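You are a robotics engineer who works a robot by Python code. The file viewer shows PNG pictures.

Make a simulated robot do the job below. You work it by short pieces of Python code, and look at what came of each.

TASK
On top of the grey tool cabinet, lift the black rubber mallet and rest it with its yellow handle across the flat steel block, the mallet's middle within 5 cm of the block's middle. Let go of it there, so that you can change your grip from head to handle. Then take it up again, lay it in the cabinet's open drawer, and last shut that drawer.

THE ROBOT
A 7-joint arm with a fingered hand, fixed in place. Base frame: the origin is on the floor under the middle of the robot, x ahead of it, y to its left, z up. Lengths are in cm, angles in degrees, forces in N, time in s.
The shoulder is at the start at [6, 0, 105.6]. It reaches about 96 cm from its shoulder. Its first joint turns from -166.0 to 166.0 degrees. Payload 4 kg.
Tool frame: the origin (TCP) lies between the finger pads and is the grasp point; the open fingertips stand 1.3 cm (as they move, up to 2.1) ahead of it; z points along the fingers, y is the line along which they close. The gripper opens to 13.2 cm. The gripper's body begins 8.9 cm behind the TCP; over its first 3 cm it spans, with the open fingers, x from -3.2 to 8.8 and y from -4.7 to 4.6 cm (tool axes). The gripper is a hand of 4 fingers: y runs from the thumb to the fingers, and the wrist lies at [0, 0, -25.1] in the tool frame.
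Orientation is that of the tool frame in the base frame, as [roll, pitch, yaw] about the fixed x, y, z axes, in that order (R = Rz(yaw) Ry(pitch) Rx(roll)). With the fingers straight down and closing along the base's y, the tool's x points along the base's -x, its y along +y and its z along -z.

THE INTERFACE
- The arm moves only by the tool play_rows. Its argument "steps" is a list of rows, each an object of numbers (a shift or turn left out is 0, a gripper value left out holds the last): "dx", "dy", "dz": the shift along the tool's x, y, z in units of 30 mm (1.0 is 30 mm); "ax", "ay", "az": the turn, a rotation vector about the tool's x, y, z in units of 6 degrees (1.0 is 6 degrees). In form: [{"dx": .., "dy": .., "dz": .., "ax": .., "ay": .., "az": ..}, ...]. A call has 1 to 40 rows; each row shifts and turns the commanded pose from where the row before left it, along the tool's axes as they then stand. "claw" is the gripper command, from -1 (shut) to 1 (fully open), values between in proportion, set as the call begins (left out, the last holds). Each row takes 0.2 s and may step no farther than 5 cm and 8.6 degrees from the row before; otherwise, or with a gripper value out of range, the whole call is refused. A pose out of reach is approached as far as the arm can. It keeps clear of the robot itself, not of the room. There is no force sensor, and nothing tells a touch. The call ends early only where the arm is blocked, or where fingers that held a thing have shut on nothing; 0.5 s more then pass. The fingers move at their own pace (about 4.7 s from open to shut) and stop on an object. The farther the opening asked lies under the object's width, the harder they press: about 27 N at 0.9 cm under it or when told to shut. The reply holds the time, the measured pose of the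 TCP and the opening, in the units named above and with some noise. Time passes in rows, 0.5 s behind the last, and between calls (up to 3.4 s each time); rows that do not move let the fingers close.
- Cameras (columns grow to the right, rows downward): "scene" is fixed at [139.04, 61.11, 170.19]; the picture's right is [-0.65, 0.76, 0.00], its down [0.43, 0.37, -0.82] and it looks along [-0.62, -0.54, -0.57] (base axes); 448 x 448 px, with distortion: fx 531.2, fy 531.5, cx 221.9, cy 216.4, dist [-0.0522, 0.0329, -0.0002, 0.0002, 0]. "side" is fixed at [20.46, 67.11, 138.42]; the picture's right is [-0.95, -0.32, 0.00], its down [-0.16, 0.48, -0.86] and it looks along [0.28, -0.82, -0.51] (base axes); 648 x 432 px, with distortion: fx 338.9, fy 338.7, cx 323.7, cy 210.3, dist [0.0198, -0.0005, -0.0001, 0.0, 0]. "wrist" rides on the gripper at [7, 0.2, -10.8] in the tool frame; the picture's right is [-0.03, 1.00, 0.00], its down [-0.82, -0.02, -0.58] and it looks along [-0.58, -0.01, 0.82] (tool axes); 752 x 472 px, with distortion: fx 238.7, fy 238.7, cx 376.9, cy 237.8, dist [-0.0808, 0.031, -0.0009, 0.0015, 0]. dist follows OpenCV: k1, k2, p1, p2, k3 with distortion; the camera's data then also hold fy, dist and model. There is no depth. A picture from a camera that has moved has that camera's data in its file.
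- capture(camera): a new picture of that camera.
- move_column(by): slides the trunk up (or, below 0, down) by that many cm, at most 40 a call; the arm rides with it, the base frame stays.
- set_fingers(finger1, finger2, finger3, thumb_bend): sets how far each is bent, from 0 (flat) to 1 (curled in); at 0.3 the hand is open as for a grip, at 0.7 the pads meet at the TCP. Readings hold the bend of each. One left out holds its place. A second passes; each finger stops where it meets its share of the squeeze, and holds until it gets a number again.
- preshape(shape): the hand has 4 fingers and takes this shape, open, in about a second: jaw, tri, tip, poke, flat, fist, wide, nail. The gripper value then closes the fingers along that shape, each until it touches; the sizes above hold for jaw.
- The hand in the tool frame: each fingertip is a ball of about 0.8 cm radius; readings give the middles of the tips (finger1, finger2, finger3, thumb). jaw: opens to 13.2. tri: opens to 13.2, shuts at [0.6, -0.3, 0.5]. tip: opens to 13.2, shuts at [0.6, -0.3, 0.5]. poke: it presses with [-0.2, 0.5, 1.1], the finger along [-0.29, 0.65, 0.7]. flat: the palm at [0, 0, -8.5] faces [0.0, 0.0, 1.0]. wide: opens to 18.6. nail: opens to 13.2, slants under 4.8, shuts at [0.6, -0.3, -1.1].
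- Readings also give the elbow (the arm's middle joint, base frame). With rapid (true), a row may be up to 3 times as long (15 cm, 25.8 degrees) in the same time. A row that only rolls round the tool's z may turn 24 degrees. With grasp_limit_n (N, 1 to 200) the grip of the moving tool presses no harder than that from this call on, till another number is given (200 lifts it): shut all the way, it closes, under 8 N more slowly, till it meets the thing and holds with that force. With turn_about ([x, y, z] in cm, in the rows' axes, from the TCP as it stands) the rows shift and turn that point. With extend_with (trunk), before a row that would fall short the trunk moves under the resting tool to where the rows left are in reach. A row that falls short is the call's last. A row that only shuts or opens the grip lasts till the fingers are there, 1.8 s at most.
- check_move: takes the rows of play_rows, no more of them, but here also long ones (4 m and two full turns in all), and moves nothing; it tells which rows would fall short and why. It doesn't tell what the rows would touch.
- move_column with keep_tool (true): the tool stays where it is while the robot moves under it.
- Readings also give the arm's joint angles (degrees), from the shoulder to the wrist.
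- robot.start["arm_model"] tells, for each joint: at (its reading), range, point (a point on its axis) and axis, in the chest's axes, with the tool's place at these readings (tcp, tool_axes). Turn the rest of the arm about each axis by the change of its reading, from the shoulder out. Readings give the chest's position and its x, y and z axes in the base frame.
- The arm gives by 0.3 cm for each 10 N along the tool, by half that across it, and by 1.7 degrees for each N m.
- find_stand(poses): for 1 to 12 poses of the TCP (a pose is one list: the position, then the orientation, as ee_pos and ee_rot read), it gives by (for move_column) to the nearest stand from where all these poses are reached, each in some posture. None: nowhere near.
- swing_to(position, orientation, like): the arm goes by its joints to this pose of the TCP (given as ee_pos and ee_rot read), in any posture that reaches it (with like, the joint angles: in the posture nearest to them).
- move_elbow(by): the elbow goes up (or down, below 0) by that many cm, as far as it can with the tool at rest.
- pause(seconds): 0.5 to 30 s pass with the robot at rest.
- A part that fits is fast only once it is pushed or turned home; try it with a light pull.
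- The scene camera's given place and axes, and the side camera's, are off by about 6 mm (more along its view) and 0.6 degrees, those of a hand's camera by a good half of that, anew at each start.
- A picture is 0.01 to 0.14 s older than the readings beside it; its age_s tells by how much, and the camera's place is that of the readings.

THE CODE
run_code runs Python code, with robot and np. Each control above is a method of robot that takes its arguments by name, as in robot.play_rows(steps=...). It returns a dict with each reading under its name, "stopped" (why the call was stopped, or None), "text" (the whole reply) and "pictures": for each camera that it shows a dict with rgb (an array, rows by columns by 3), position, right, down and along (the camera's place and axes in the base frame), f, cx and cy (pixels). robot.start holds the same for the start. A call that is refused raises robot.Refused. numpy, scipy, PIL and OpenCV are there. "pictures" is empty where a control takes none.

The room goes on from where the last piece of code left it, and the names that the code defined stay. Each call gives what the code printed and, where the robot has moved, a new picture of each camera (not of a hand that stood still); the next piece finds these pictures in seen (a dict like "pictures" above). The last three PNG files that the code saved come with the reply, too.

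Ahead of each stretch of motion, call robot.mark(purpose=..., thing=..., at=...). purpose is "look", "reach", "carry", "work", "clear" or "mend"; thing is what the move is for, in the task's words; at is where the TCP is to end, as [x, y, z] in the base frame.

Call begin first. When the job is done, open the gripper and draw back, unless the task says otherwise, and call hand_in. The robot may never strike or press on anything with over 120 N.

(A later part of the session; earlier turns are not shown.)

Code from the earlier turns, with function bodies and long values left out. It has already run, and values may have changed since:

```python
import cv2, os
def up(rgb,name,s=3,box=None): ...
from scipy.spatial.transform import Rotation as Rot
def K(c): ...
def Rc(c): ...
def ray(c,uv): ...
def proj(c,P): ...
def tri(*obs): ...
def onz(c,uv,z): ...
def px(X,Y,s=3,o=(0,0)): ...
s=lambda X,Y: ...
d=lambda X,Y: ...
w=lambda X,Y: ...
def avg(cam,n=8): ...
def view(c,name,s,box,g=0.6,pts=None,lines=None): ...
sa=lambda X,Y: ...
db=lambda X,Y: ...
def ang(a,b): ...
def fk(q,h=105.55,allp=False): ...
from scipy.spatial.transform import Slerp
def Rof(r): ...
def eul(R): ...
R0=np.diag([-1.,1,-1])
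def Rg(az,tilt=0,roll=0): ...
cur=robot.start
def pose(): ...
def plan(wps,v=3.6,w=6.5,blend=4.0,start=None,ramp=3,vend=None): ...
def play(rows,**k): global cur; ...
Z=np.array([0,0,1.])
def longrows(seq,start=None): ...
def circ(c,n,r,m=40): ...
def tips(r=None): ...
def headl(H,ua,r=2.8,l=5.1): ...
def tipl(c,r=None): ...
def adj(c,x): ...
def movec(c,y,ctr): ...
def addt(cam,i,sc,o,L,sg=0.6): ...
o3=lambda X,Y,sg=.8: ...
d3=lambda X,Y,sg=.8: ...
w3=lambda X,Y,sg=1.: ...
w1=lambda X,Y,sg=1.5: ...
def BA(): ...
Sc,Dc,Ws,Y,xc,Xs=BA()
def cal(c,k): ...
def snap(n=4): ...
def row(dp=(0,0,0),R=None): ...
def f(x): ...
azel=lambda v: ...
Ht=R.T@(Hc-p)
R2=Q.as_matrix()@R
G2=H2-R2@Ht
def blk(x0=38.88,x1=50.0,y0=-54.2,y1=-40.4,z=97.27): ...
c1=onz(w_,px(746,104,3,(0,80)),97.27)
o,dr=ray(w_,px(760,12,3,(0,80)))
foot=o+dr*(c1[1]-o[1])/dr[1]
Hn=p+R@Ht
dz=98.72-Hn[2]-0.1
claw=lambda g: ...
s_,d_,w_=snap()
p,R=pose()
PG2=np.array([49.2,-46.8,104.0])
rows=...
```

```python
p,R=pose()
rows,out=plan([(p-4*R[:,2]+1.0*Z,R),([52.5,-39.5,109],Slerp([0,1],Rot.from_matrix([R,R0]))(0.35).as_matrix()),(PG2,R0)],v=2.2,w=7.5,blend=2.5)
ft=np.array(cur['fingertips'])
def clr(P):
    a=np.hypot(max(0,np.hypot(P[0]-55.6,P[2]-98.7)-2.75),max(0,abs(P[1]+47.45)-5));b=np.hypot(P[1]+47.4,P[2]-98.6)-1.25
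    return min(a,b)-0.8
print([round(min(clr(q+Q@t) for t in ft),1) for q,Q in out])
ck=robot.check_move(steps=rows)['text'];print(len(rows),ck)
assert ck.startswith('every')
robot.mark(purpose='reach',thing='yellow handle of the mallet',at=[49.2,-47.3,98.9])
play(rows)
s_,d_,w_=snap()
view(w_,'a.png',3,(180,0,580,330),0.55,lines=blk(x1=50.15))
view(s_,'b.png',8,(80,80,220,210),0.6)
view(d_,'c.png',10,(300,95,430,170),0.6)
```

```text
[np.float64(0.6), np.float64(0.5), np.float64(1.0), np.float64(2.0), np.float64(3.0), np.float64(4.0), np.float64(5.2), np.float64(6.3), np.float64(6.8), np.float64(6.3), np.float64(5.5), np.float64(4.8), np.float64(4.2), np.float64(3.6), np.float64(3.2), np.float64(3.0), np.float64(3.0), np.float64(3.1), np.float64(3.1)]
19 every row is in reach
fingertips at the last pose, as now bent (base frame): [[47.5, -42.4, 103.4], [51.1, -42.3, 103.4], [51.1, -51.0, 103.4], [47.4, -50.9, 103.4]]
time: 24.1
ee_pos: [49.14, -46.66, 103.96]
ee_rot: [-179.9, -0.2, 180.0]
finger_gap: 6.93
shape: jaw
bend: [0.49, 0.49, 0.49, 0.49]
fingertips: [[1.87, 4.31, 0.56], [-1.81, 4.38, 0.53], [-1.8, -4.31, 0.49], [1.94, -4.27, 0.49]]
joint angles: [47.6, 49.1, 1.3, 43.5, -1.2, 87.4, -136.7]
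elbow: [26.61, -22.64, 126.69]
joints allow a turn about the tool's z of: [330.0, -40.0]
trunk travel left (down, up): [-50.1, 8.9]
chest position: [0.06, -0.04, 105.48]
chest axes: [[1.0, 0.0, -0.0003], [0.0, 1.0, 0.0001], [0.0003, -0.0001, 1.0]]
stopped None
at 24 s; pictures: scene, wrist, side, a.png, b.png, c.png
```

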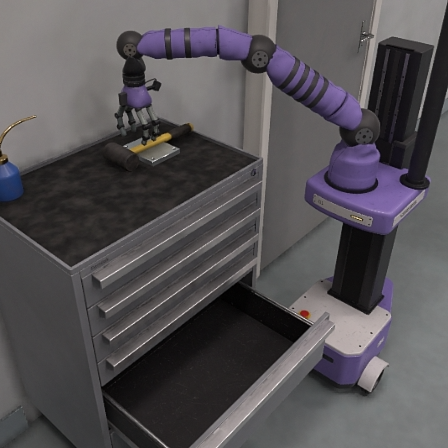

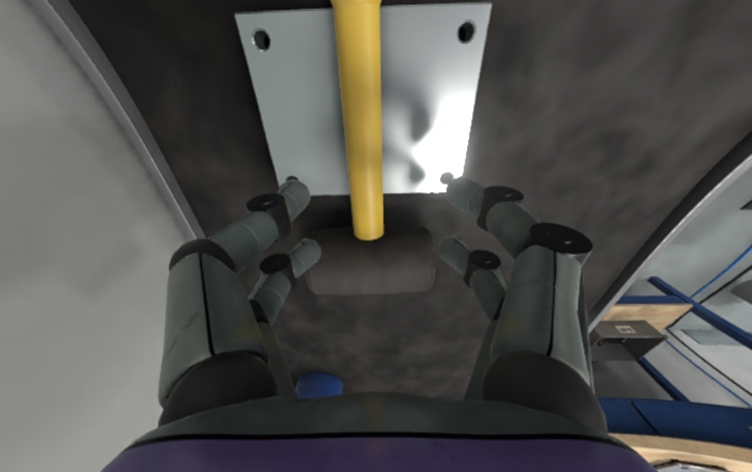

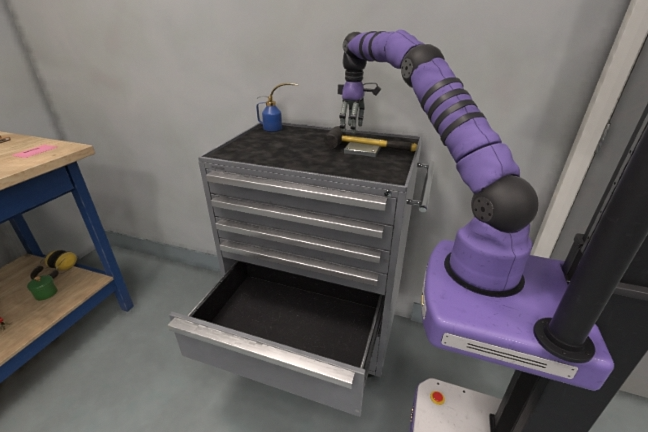

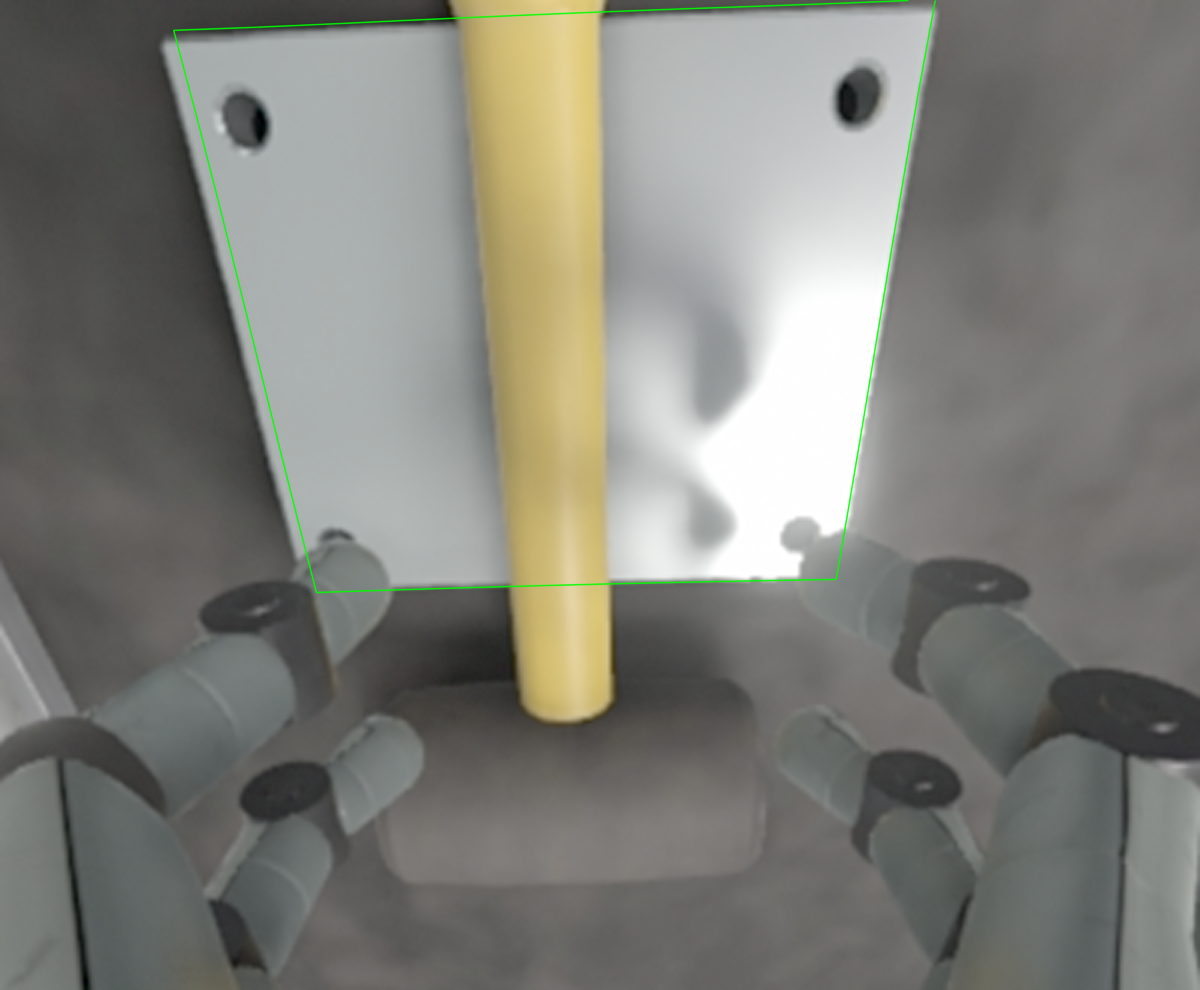

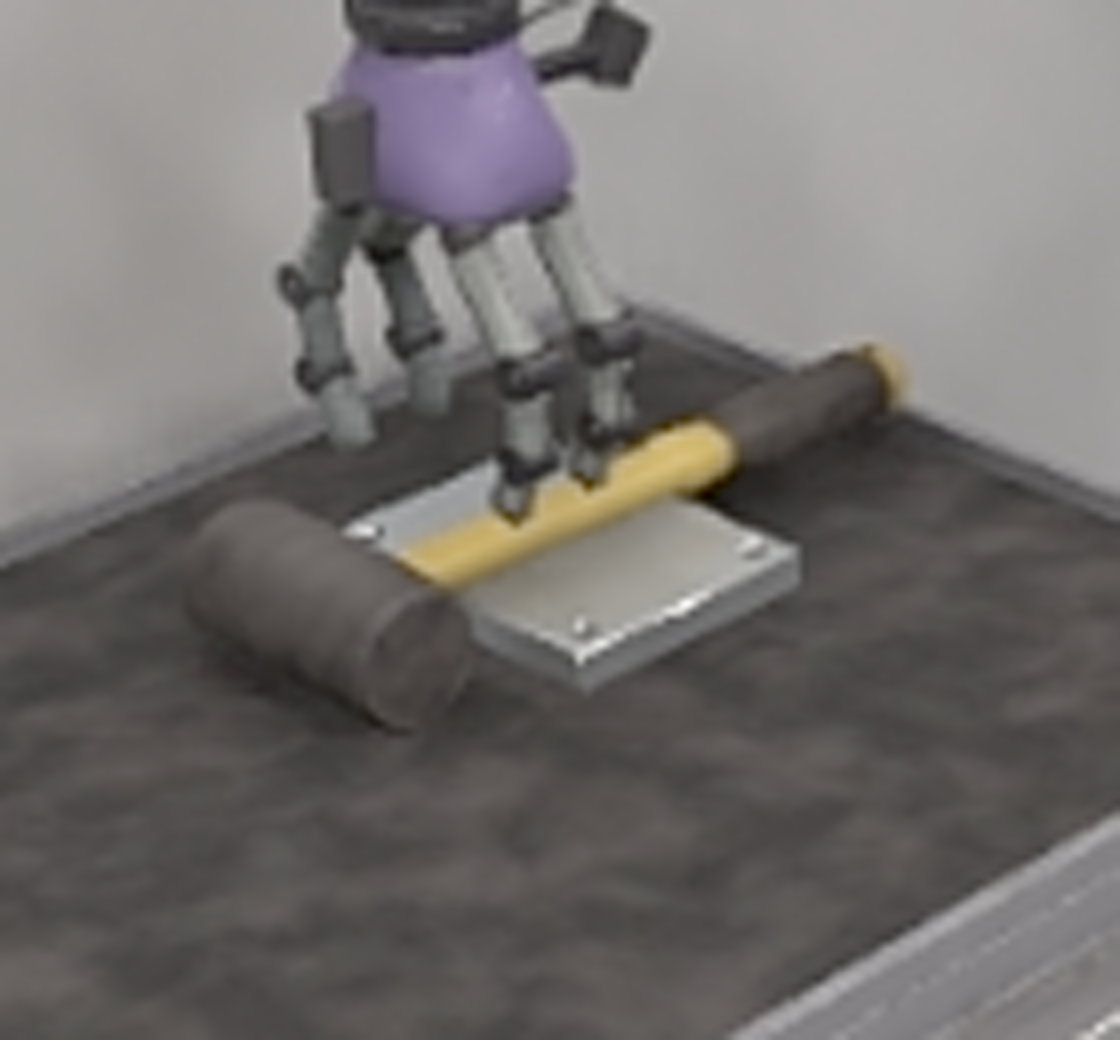

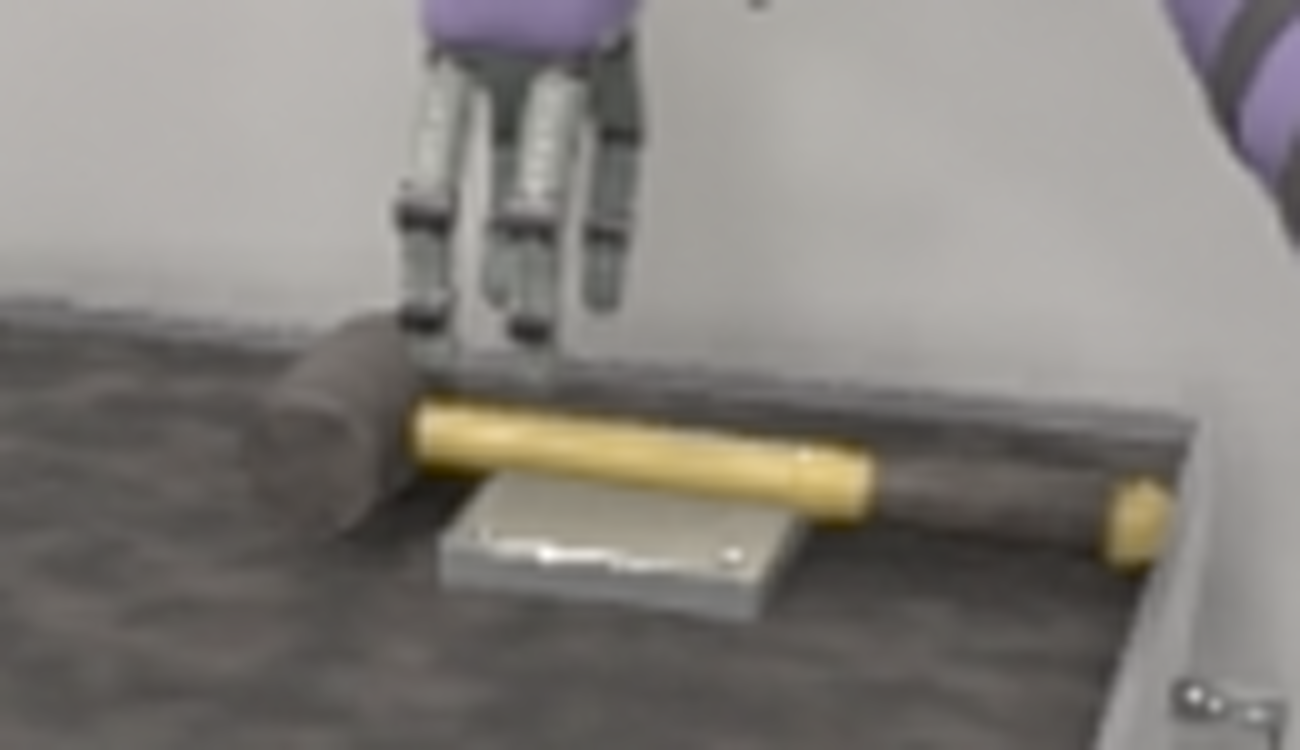

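```python
wa=lambda X,Y:(w_,px(X,Y,3,(180,0)));sb=lambda X,Y:(s_,px(X,Y,8,(80,80)));dc=lambda X,Y:(d_,px(X,Y,10,(300,95)))
cs=[onz(*wa(*q),97.3) for q in((163,42),(938,10),(302,590),(843,577))];print(cs);Bm=np.mean(cs,0)
h1,h2=onz(*wa(533,60),98.45),onz(*wa(564,660),98.65);print(h1,h2)
En=tri(sb(882,376),dc(1140,522));Nf=tri(sb(418,662),dc(315,478));print(En,Nf)
mid=np.array([(En[0][0]-.5+Nf[0][0]+2.75)/2,(h1[1]+h2[1])/2]);print('block mid',Bm,'mallet mid',mid,'off',np.linalg.norm(mid-Bm[:2]))
yh=np.interp(49.5,[h1[0],h2[0]],[h1[1],h2[1]]);azh=np.degrees(np.arctan2(h2[1]-h1[1],h2[0]-h1[0]));print(yh,azh)
assert np.linalg.norm(mid-Bm[:2])<3.2
G3=np.array([49.45,yh,98.88]);R3=Rg(azh)
robot.mark(purpose='reach',thing='yellow handle of the mallet',at=[float(x) for x in G3])
rows,out=plan([(G3+2.8*Z,R3),(G3,R3)],v=1.2,blend=1);print(len(rows));play(rows,claw=claw(4.2));print(tips().round(2))
s_,d_,w_=snap()
view(w_,'a.png',3,(180,40,580,370),0.55)
view(s_,'b.png',12,(100,110,190,180),0.6)
```

```text
[array([ 39.04, -54.44,  97.3 ]), array([ 39.03, -40.32,  97.3 ]), array([ 50.06, -54.55,  97.3 ]), array([ 50.08, -40.22,  97.3 ])]
[ 39.69 -47.57  98.45] [ 51.63 -47.57  98.65]
(array([ 27.28, -47.33,  98.26]), [0.0, 0.0]) (array([ 55.33, -42.85,  98.25]), [0.05, 0.05])
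block mid [ 44.5525 -47.3825  97.3   ] mallet mid [ 42.43 -47.57] off 2.1307657074394593
-47.57 0.0
8
time: 25.9
ee_pos: [49.55, -47.52, 98.93]
ee_rot: [-179.9, -0.2, 179.9]
finger_gap: 4.03
shape: jaw
bend: [0.58, 0.58, 0.57, 0.58]
fingertips: [[1.79, 2.89, 0.49], [-1.75, 2.81, 0.5], [-1.8, -2.97, 0.48], [1.89, -2.94, 0.63]]
joint angles: [48.0, 51.5, 1.4, 47.4, -1.3, 81.1, -136.8]
elbow: [26.71, -23.2, 125.89]
joints allow a turn about the tool's z of: [330.0, -40.0]
trunk travel left (down, up): [-50.1, 8.9]
chest position: [0.04, -0.02, 105.48]
chest axes: [[1.0, 0.0, 0.0], [0.0, 1.0, -0.0001], [0.0, 0.0001, 1.0]]
stopped None
[[ 47.76 -44.63  98.44]
 [ 51.3  -44.71  98.42]
 [ 51.34 -50.49  98.45]
 [ 47.65 -50.46  98.31]]
at 26 s; pictures: scene, wrist, side, a.png, b.png
```

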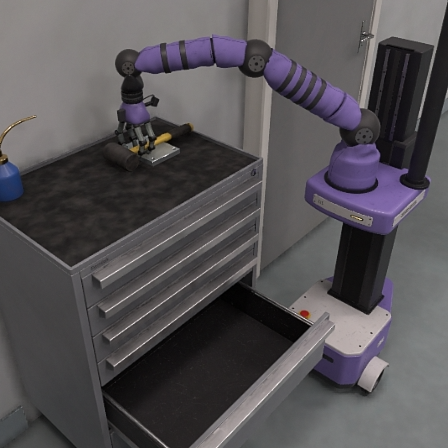

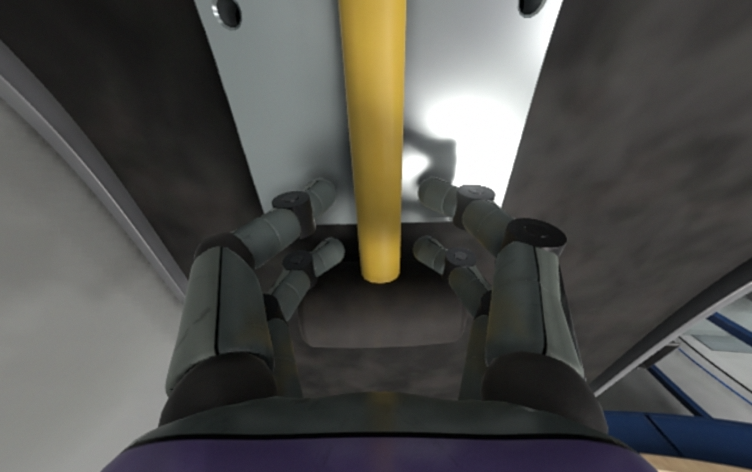

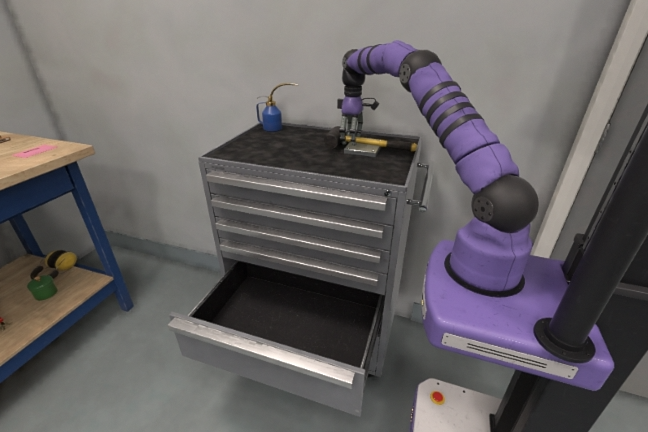

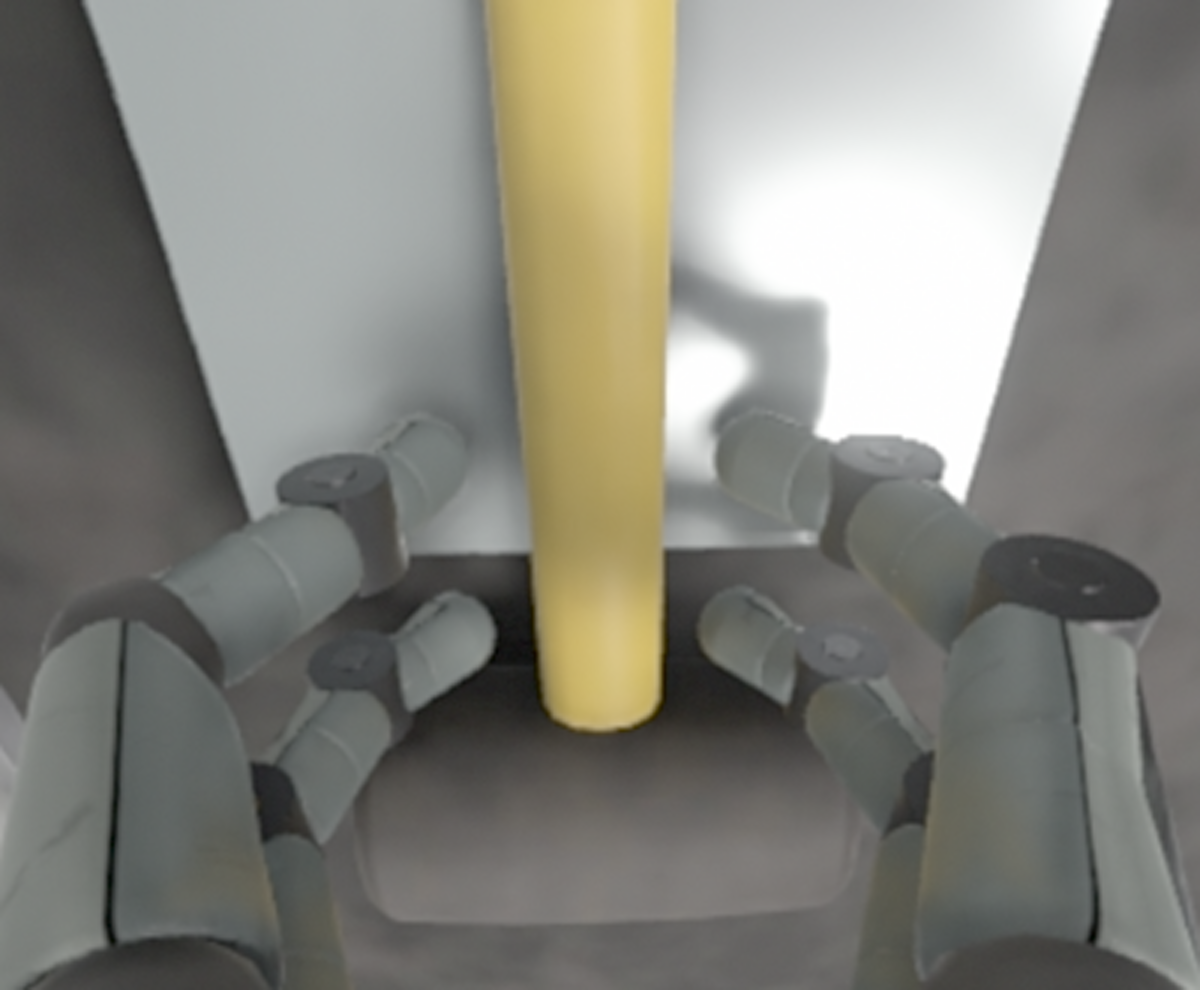

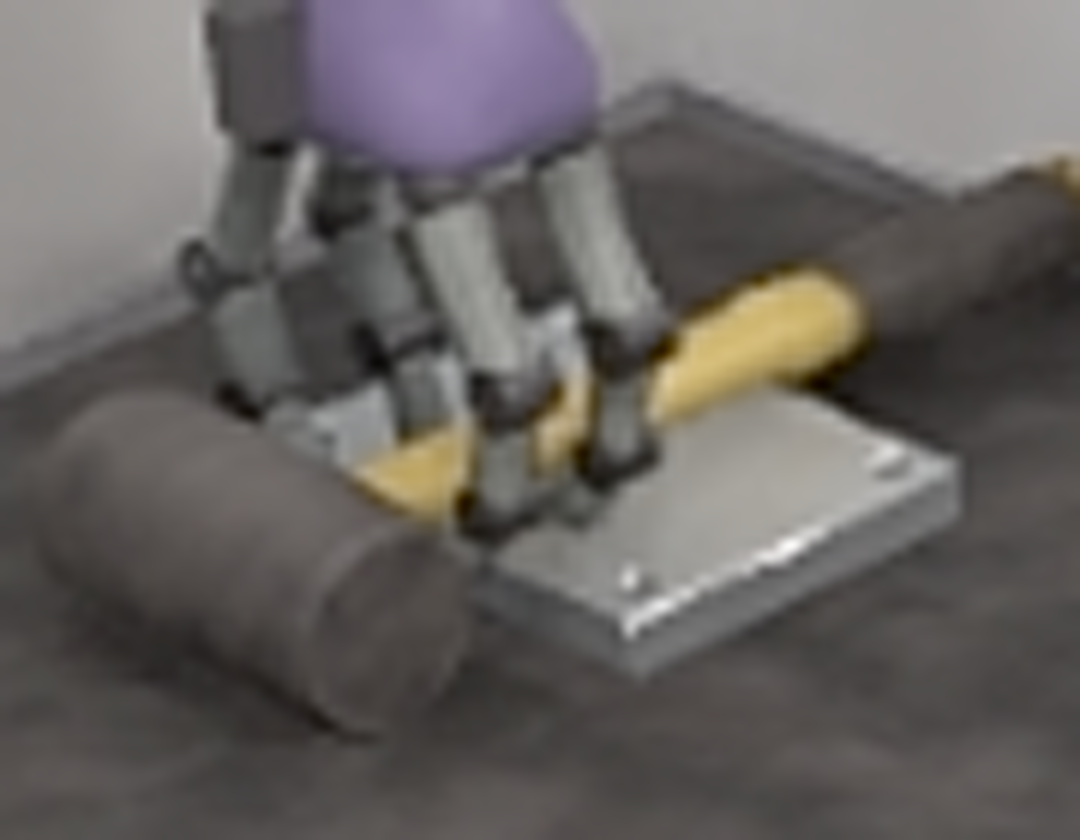

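```python
play([row(-0.15*Z)]+[row()]*5,claw=-1);print(tips().round(2));rg2=cur
s_,d_,w_=snap();wg2=w_
view(w_,'a.png',3,(180,40,580,370),0.55)
view(s_,'b.png',5,(90,255,350,448),0.45)
view(Ws[0],'c.png',5,(230,20,400,250),0.45)
```

```text
time: 27.6
ee_pos: [49.58, -47.5, 98.91]
ee_rot: [-179.9, 0.1, -179.9]
finger_gap: 1.72
shape: jaw
bend: [0.65, 0.65, 0.66, 0.65]
fingertips: [[1.81, 1.66, 0.5], [-1.85, 1.7, 0.51], [-1.77, -1.51, 0.48], [1.84, -1.5, 0.44]]
joint angles: [48.1, 51.4, 1.5, 47.7, -1.2, 80.8, -137.0]
elbow: [26.81, -23.16, 125.58]
joints allow a turn about the tool's z of: [330.0, -40.0]
trunk travel left (down, up): [-50.1, 8.9]
chest position: [0.03, -0.02, 105.47]
chest axes: [[1.0, 0.0, 0.0], [0.0, 1.0, -0.0001], [0.0, 0.0001, 1.0]]
stopped None
[[ 47.77 -45.84  98.4 ]
 [ 51.43 -45.8   98.4 ]
 [ 51.35 -49.01  98.44]
 [ 47.74 -49.    98.47]]
at 28 s; pictures: scene, wrist, side, a.png, b.png, c.png
```

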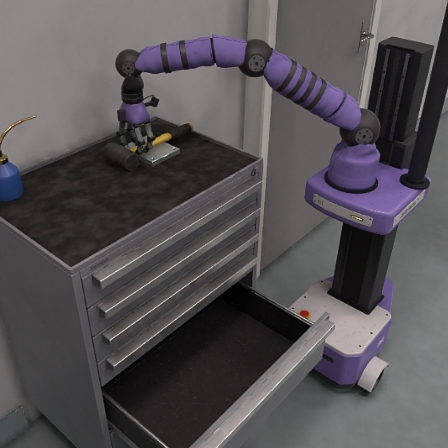

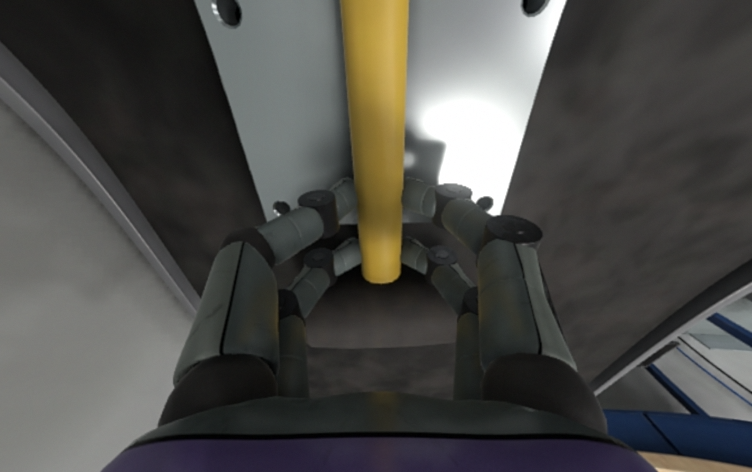

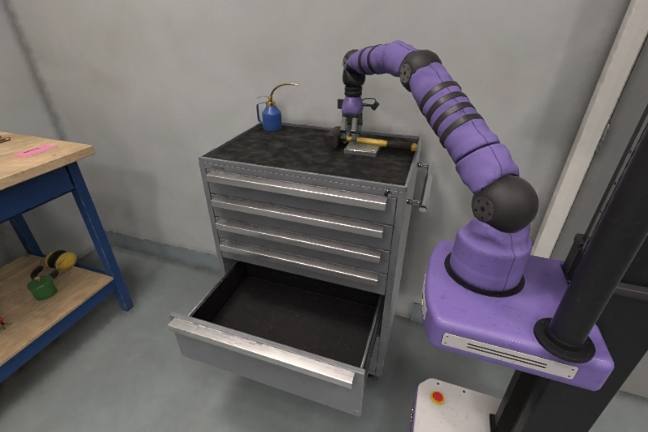

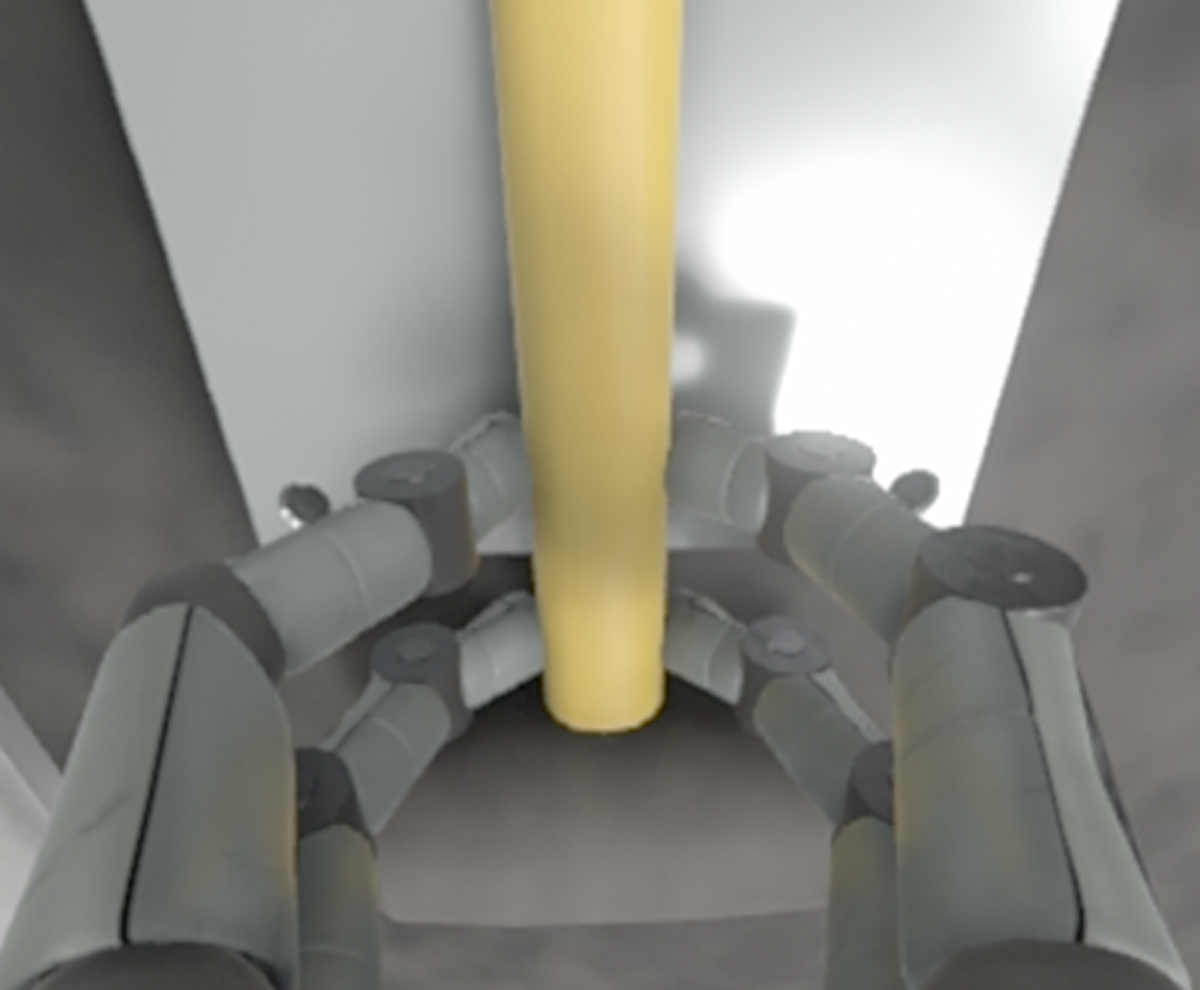

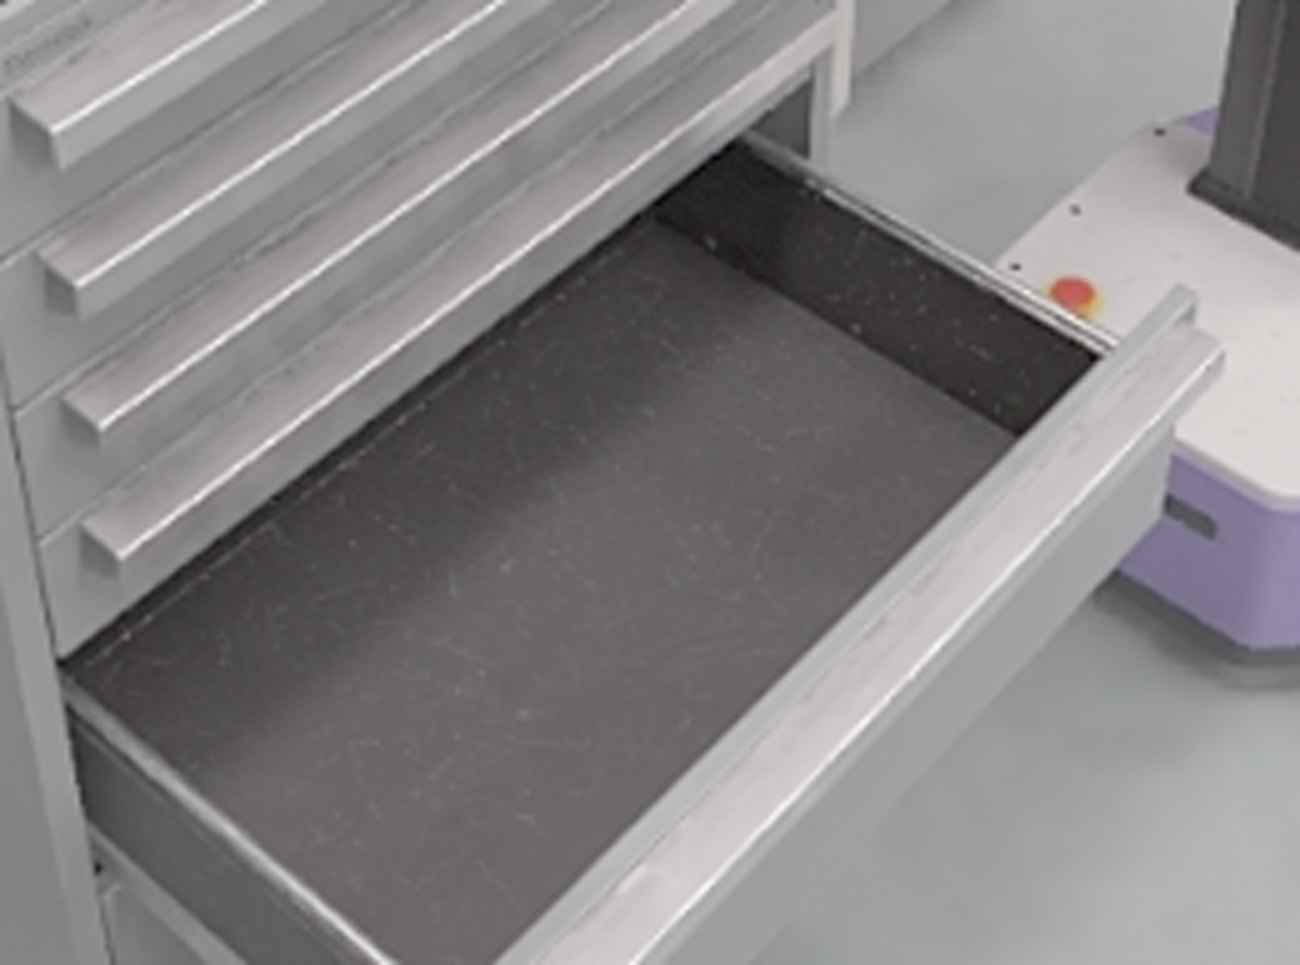

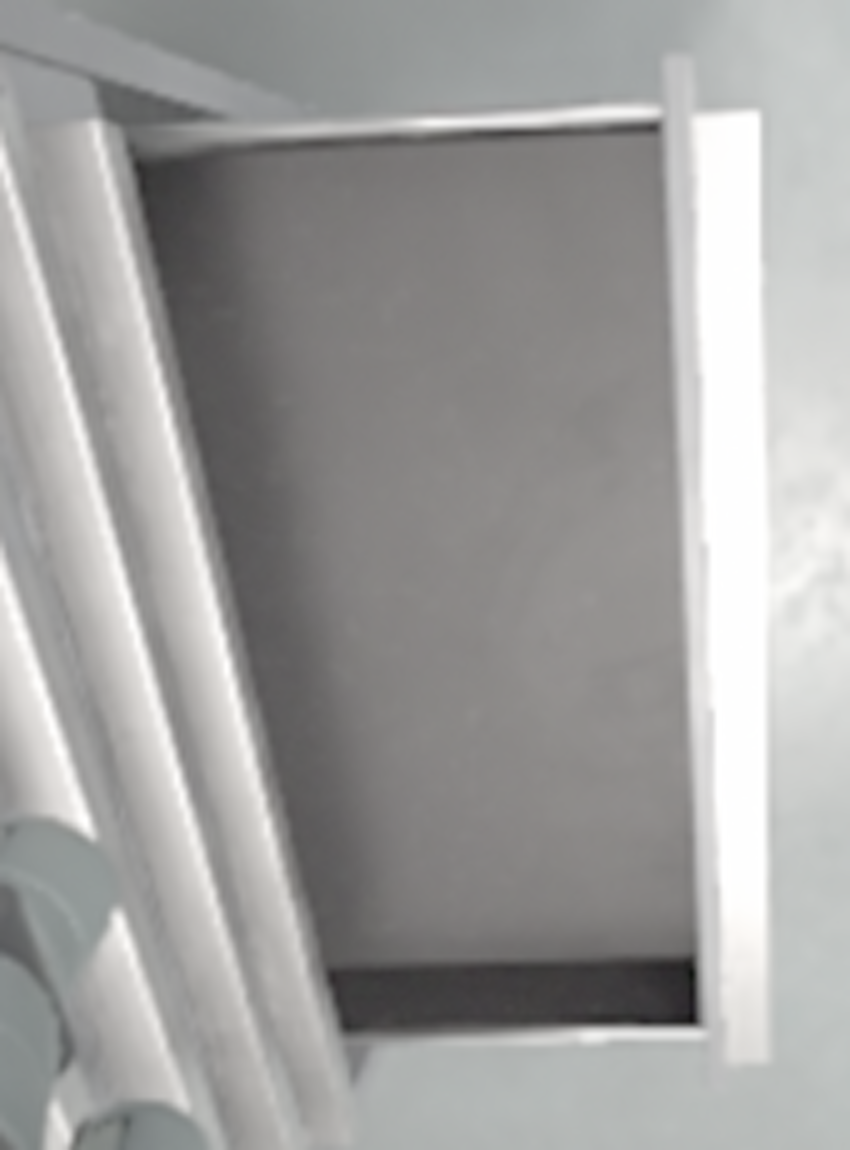

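```python
se=lambda X,Y:(Sc,px(X,Y,5,(90,255)));de=lambda X,Y:(Dc,px(X,Y,4,(160,230)));we=lambda X,Y:(Ws[0],px(X,Y,5,(230,20)))
def plane(a,b):
    o,d1=ray(*a);_,d2=ray(*b);n=np.cross(d1,d2);return o,n/np.linalg.norm(n)
def hit(pl,a):
    o,dr=ray(*a);return (o+dr*((pl[0]-o)@pl[1])/(dr@pl[1])).round(2)
pl=plane(we(330,970),we(692,959));print('floor +x edge',hit(pl,de(350,187)),hit(pl,de(210,365)))
pl=plane(we(345,1033),we(695,1025));print('wall top +x inner',hit(pl,de(316,130)),hit(pl,de(128,343)))
pl=plane(we(240,150),we(658,125));print('wall top -x inner',hit(pl,se(738,138)),hit(pl,se(1100,358)))
pl=plane(de(350,187),de(862,311));print('floor back edge',hit(pl,se(75,672)),hit(pl,se(420,406)),hit(pl,se(655,222)))
def ortho(c,z,xs,ys):
    X,Y_=np.meshgrid(xs,ys);uv=proj(c,np.c_[X.ravel(),Y_.ravel(),np.full(X.size,z)]).astype(np.float32)
    g=cv2.remap(c['rgb'].mean(2).astype(np.float32),uv[:,0].reshape(X.shape),uv[:,1].reshape(X.shape),cv2.INTER_CUBIC)
    return cv2.GaussianBlur(g,(0,0),1)-cv2.GaussianBlur(g,(0,0),5)
xs=np.arange(45,80,.15);ys=np.arange(-22,-3,.15)
for z in np.arange(41,48,.5):
    a=ortho(Sc,z,xs,ys);b=ortho(Dc,z,xs,ys);m=cv2.matchTemplate(a,b[6:-6,6:-6],cv2.TM_CCOEFF_NORMED);_,v,_,l=cv2.minMaxLoc(m);print(z,round(v,2),(np.array(l)-6)*.15)
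s3=lambda X,Y:(Sc,px(X,Y));d1=lambda X,Y:(Dc,(X,Y))
print('platform front right',tri(s3(922,548),d1(437,243)),'front left',tri(s3(1165,655),d1(432,318)))
print('side handle',onz(*d1(423,207),88),onz(*d1(423,207),90))
view(Dc,'a.png',4,(380,130,648,432),0.7)
```

```text
floor +x edge [ 91.24 -32.35  34.57] [91.2  -5.6  34.51]
wall top +x inner [ 89.24 -25.21  48.88] [88.83  5.2  49.68]
wall top -x inner [ 30.99 -22.8   49.96] [30.63  6.27 48.59]
floor back edge [ 82.25 -32.47  34.48] [ 53.46 -31.43  35.7 ] [ 29.68 -31.13  36.11]
41.0 0.08 [-0.3 -0.9]
41.5 0.08 [-0.75 -0.75]
42.0 0.09 [-0.3  -0.75]
42.5 0.09 [ 0.3 -0.9]
43.0 0.09 [ 0.75 -0.9 ]
43.5 0.07 [ 0.9 -0.9]
44.0 0.05 [-0.6  -0.45]
44.5 0.05 [ 0.   -0.45]
45.0 0.04 [-0.3  0.9]
45.5 0.04 [0.3  0.75]
46.0 0.05 [0.75 0.45]
46.5 0.03 [-0.75 -0.3 ]
47.0 0.03 [-0.3  -0.45]
47.5 0.05 [ 0.3  -0.75]
platform front right (array([15.79, -9.27, 87.38]), [0.5, 0.5]) front left (array([15.68, 17.32, 87.23]), [0.17, 0.17])
side handle [ 20.83 -24.93  88.  ] [ 20.82 -21.29  90.  ]
at 28 s; pictures: a.png
```

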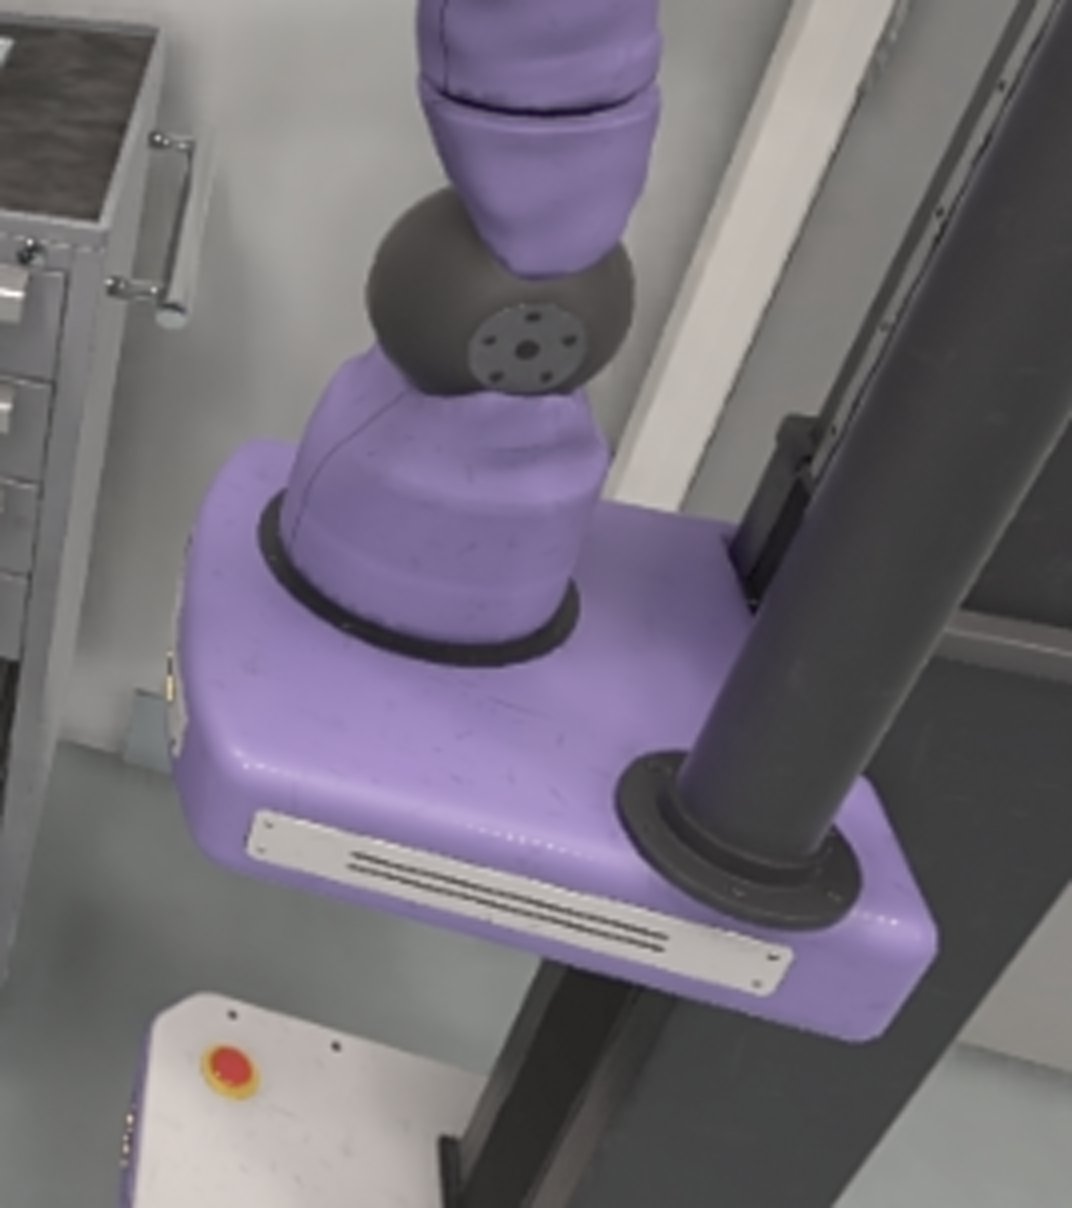

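```python
for z in np.arange(33,40,.5):
    a=ortho(Sc,z,xs,ys-3);b=ortho(Dc,z,xs,ys-3);m=cv2.matchTemplate(a,b[8:-8,8:-8],cv2.TM_CCOEFF_NORMED);_,v,_,l=cv2.minMaxLoc(m);print(z,round(v,2),(np.array(l)-8)*.15)
p,R=pose()
robot.mark(purpose='carry',thing='black rubber mallet',at=[62,-3,39.3])
rows,out=plan([(p+[0,0,2.8],R0),(p+[0.5,3,5.5],R0)],v=1.3,blend=1.5);print(len(rows));play(rows)
s_,d_,w_=snap()
view(w_,'a.png',3,(180,40,580,370),0.55)
view(d_,'c.png',10,(300,95,430,170),0.6)
```

```text
33.0 0.08 [0.75 0.6 ]
33.5 0.09 [1.2 0.6]
34.0 0.08 [ 0.6 -0.9]
34.5 0.08 [0.15 0.3 ]
35.0 0.13 [-1.2  0. ]
35.5 0.75 [-1.2  0. ]
36.0 0.78 [-0.9  -0.15]
36.5 0.78 [-0.3  -0.15]
37.0 0.8 [ 0.15 -0.3 ]
37.5 0.79 [ 0.6  -0.45]
38.0 0.78 [ 1.2 -0.6]
38.5 0.33 [ 1.2 -0.6]
39.0 0.09 [-0.45 -0.3 ]
39.5 0.09 [ 0.15 -0.45]
9
time: 29.7
ee_pos: [50.22, -44.45, 104.1]
ee_rot: [-180.0, 0.0, 180.0]
finger_gap: 1.76
shape: jaw
bend: [0.65, 0.65, 0.66, 0.65]
fingertips: [[1.75, 1.72, 0.41], [-1.85, 1.7, 0.51], [-1.77, -1.51, 0.48], [1.85, -1.54, 0.55]]
joint angles: [46.0, 46.8, 1.9, 47.6, -1.4, 85.7, -134.5]
elbow: [26.63, -21.17, 128.14]
joints allow a turn about the tool's z of: [330.0, -40.0]
trunk travel left (down, up): [-50.1, 8.9]
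chest position: [0.08, -0.05, 105.48]
chest axes: [[1.0, 0.0, -0.0005], [0.0, 1.0, 0.0002], [0.0005, -0.0002, 1.0]]
stopped None
at 30 s; pictures: scene, wrist, side, a.png, c.png
```

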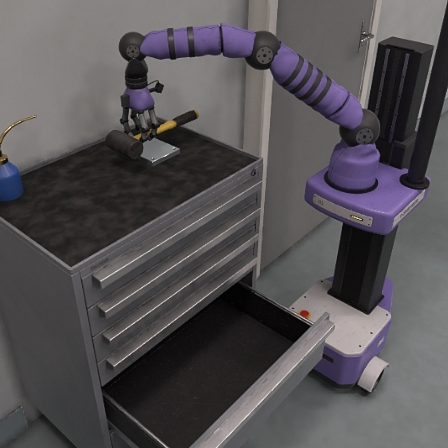

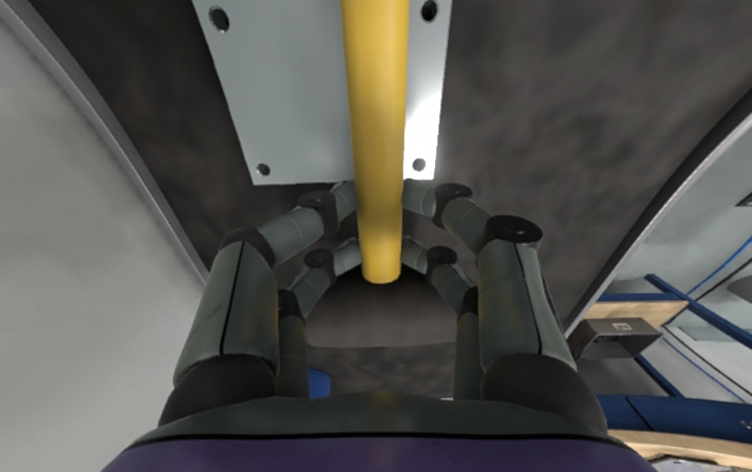

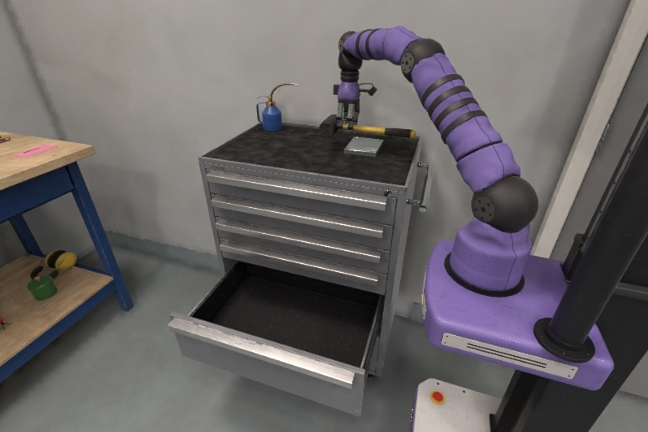

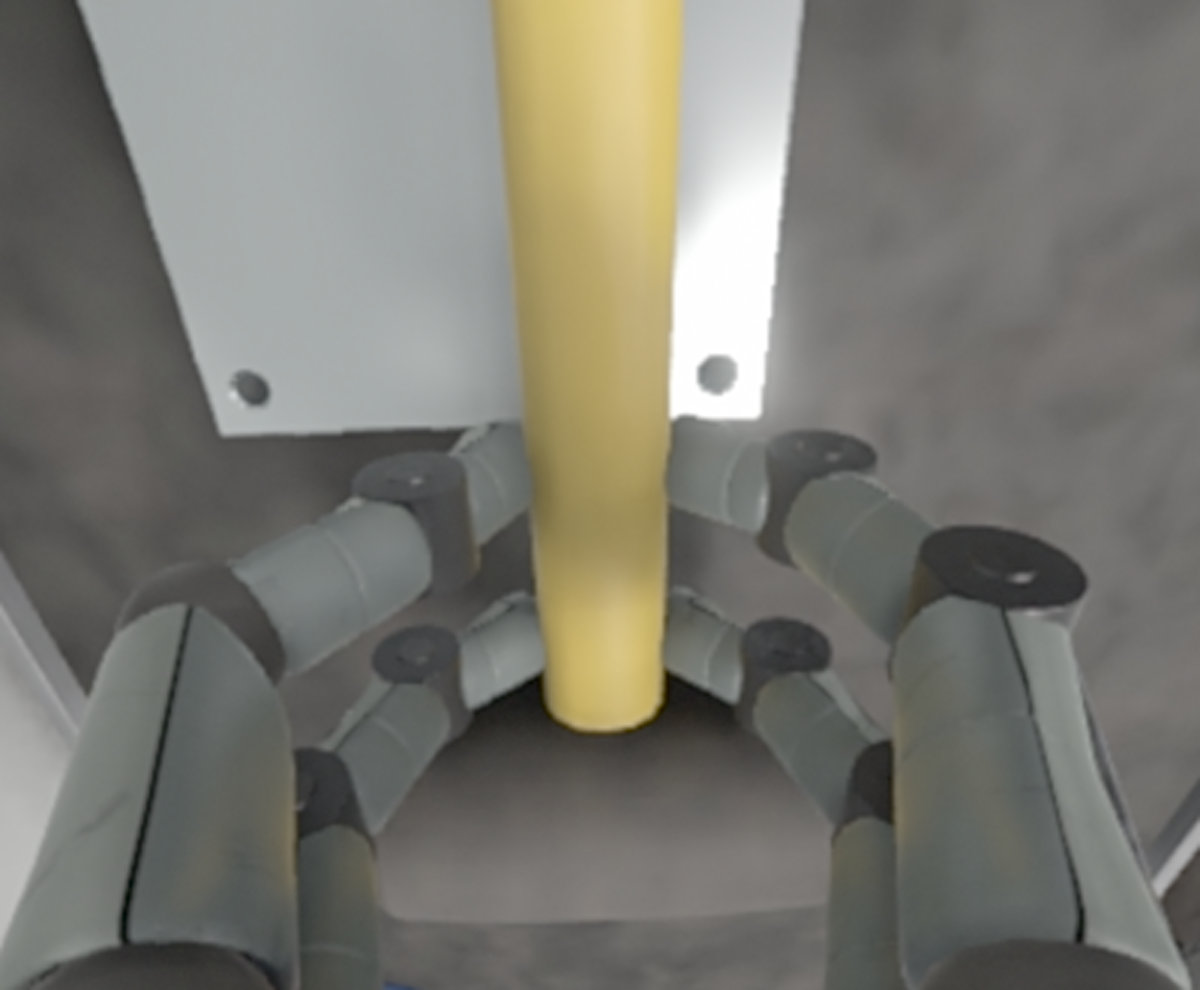

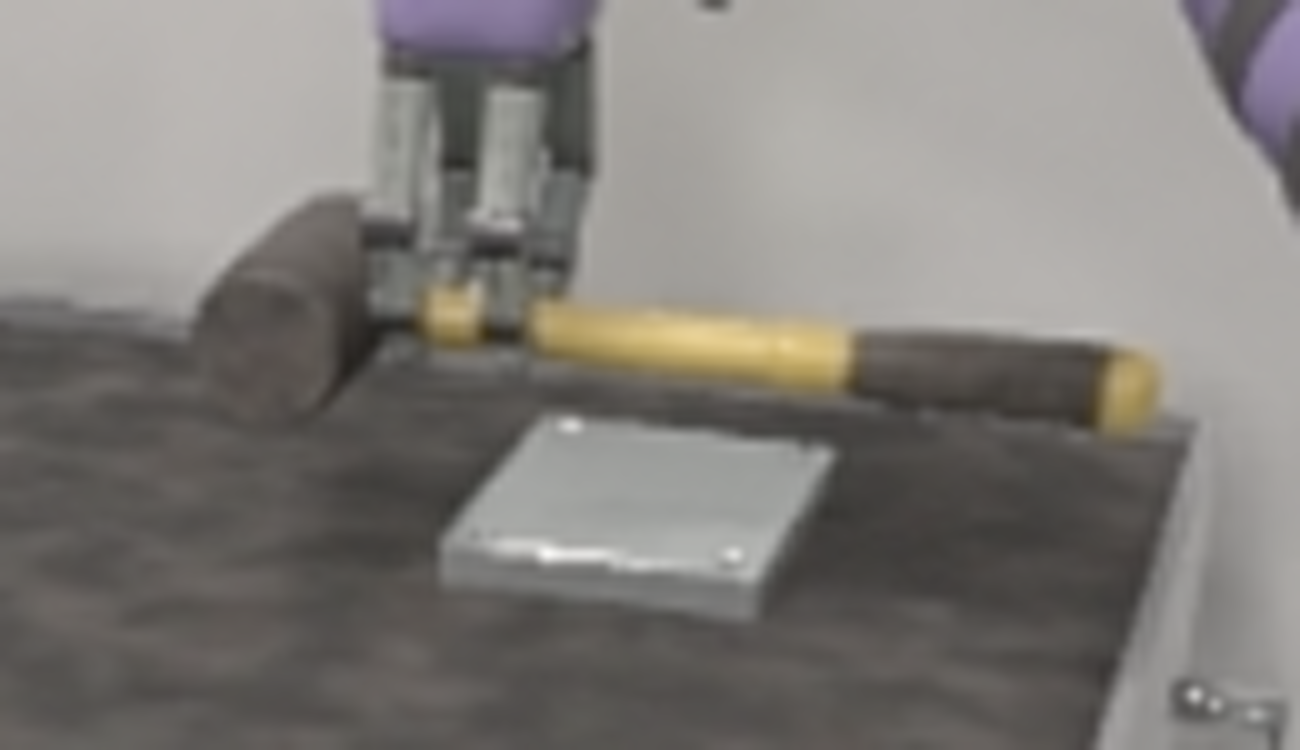

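```python
R4=Rg(0,2.4)
robot.mark(purpose='carry',thing='black rubber mallet',at=[61,-2.5,39.5])
rows,out=plan([([61,-2.5,104],R4),([61,-2.5,92],R4)],v=3.3,blend=7,ramp=4)
ck=robot.check_move(steps=rows)['text'];print(len(rows),ck);assert ck.startswith('every')
play(rows);rA=cur
s_,d_,wA=snap()
print(robot.find_stand(poses=[[61,-2.5,39.5]+eul(R4),[58,20,44.5]+eul(Rg(0,0,-62)),[58,-18,44.5]+eul(Rg(0,0,-62)),[60,10,63]+eul(Rg(0,0,-30))]))
```

```text
21 every row is in reach
fingertips at the last pose, as now bent (base frame): [[59.2, -0.9, 91.6], [62.8, -0.9, 91.7], [62.8, -4.1, 91.7], [59.2, -4.1, 91.5]]
time: 34.3
ee_pos: [60.93, -2.73, 92.05]
ee_rot: [179.9, 2.6, 179.8]
finger_gap: 1.76
shape: jaw
bend: [0.65, 0.65, 0.66, 0.65]
fingertips: [[1.75, 1.72, 0.41], [-1.85, 1.7, 0.51], [-1.77, -1.51, 0.48], [1.88, -1.51, 0.5]]
joint angles: [7.4, 36.1, 6.6, 89.4, -4.7, 52.2, -89.1]
elbow: [30.53, -2.73, 133.46]
joints allow a turn about the tool's z of: [310.0, -120.0]
trunk travel left (down, up): [-50.1, 8.9]
chest position: [0.08, 0.02, 105.62]
chest axes: [[1.0, 0.0, -0.0005], [0.0, 1.0, 0.0], [0.0005, 0.0, 1.0]]
stopped None
{'stopped': None, 'text': 'by: None', 'by': None, 'pictures': {}}
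at 34 s; pictures: scene, wrist, side
```

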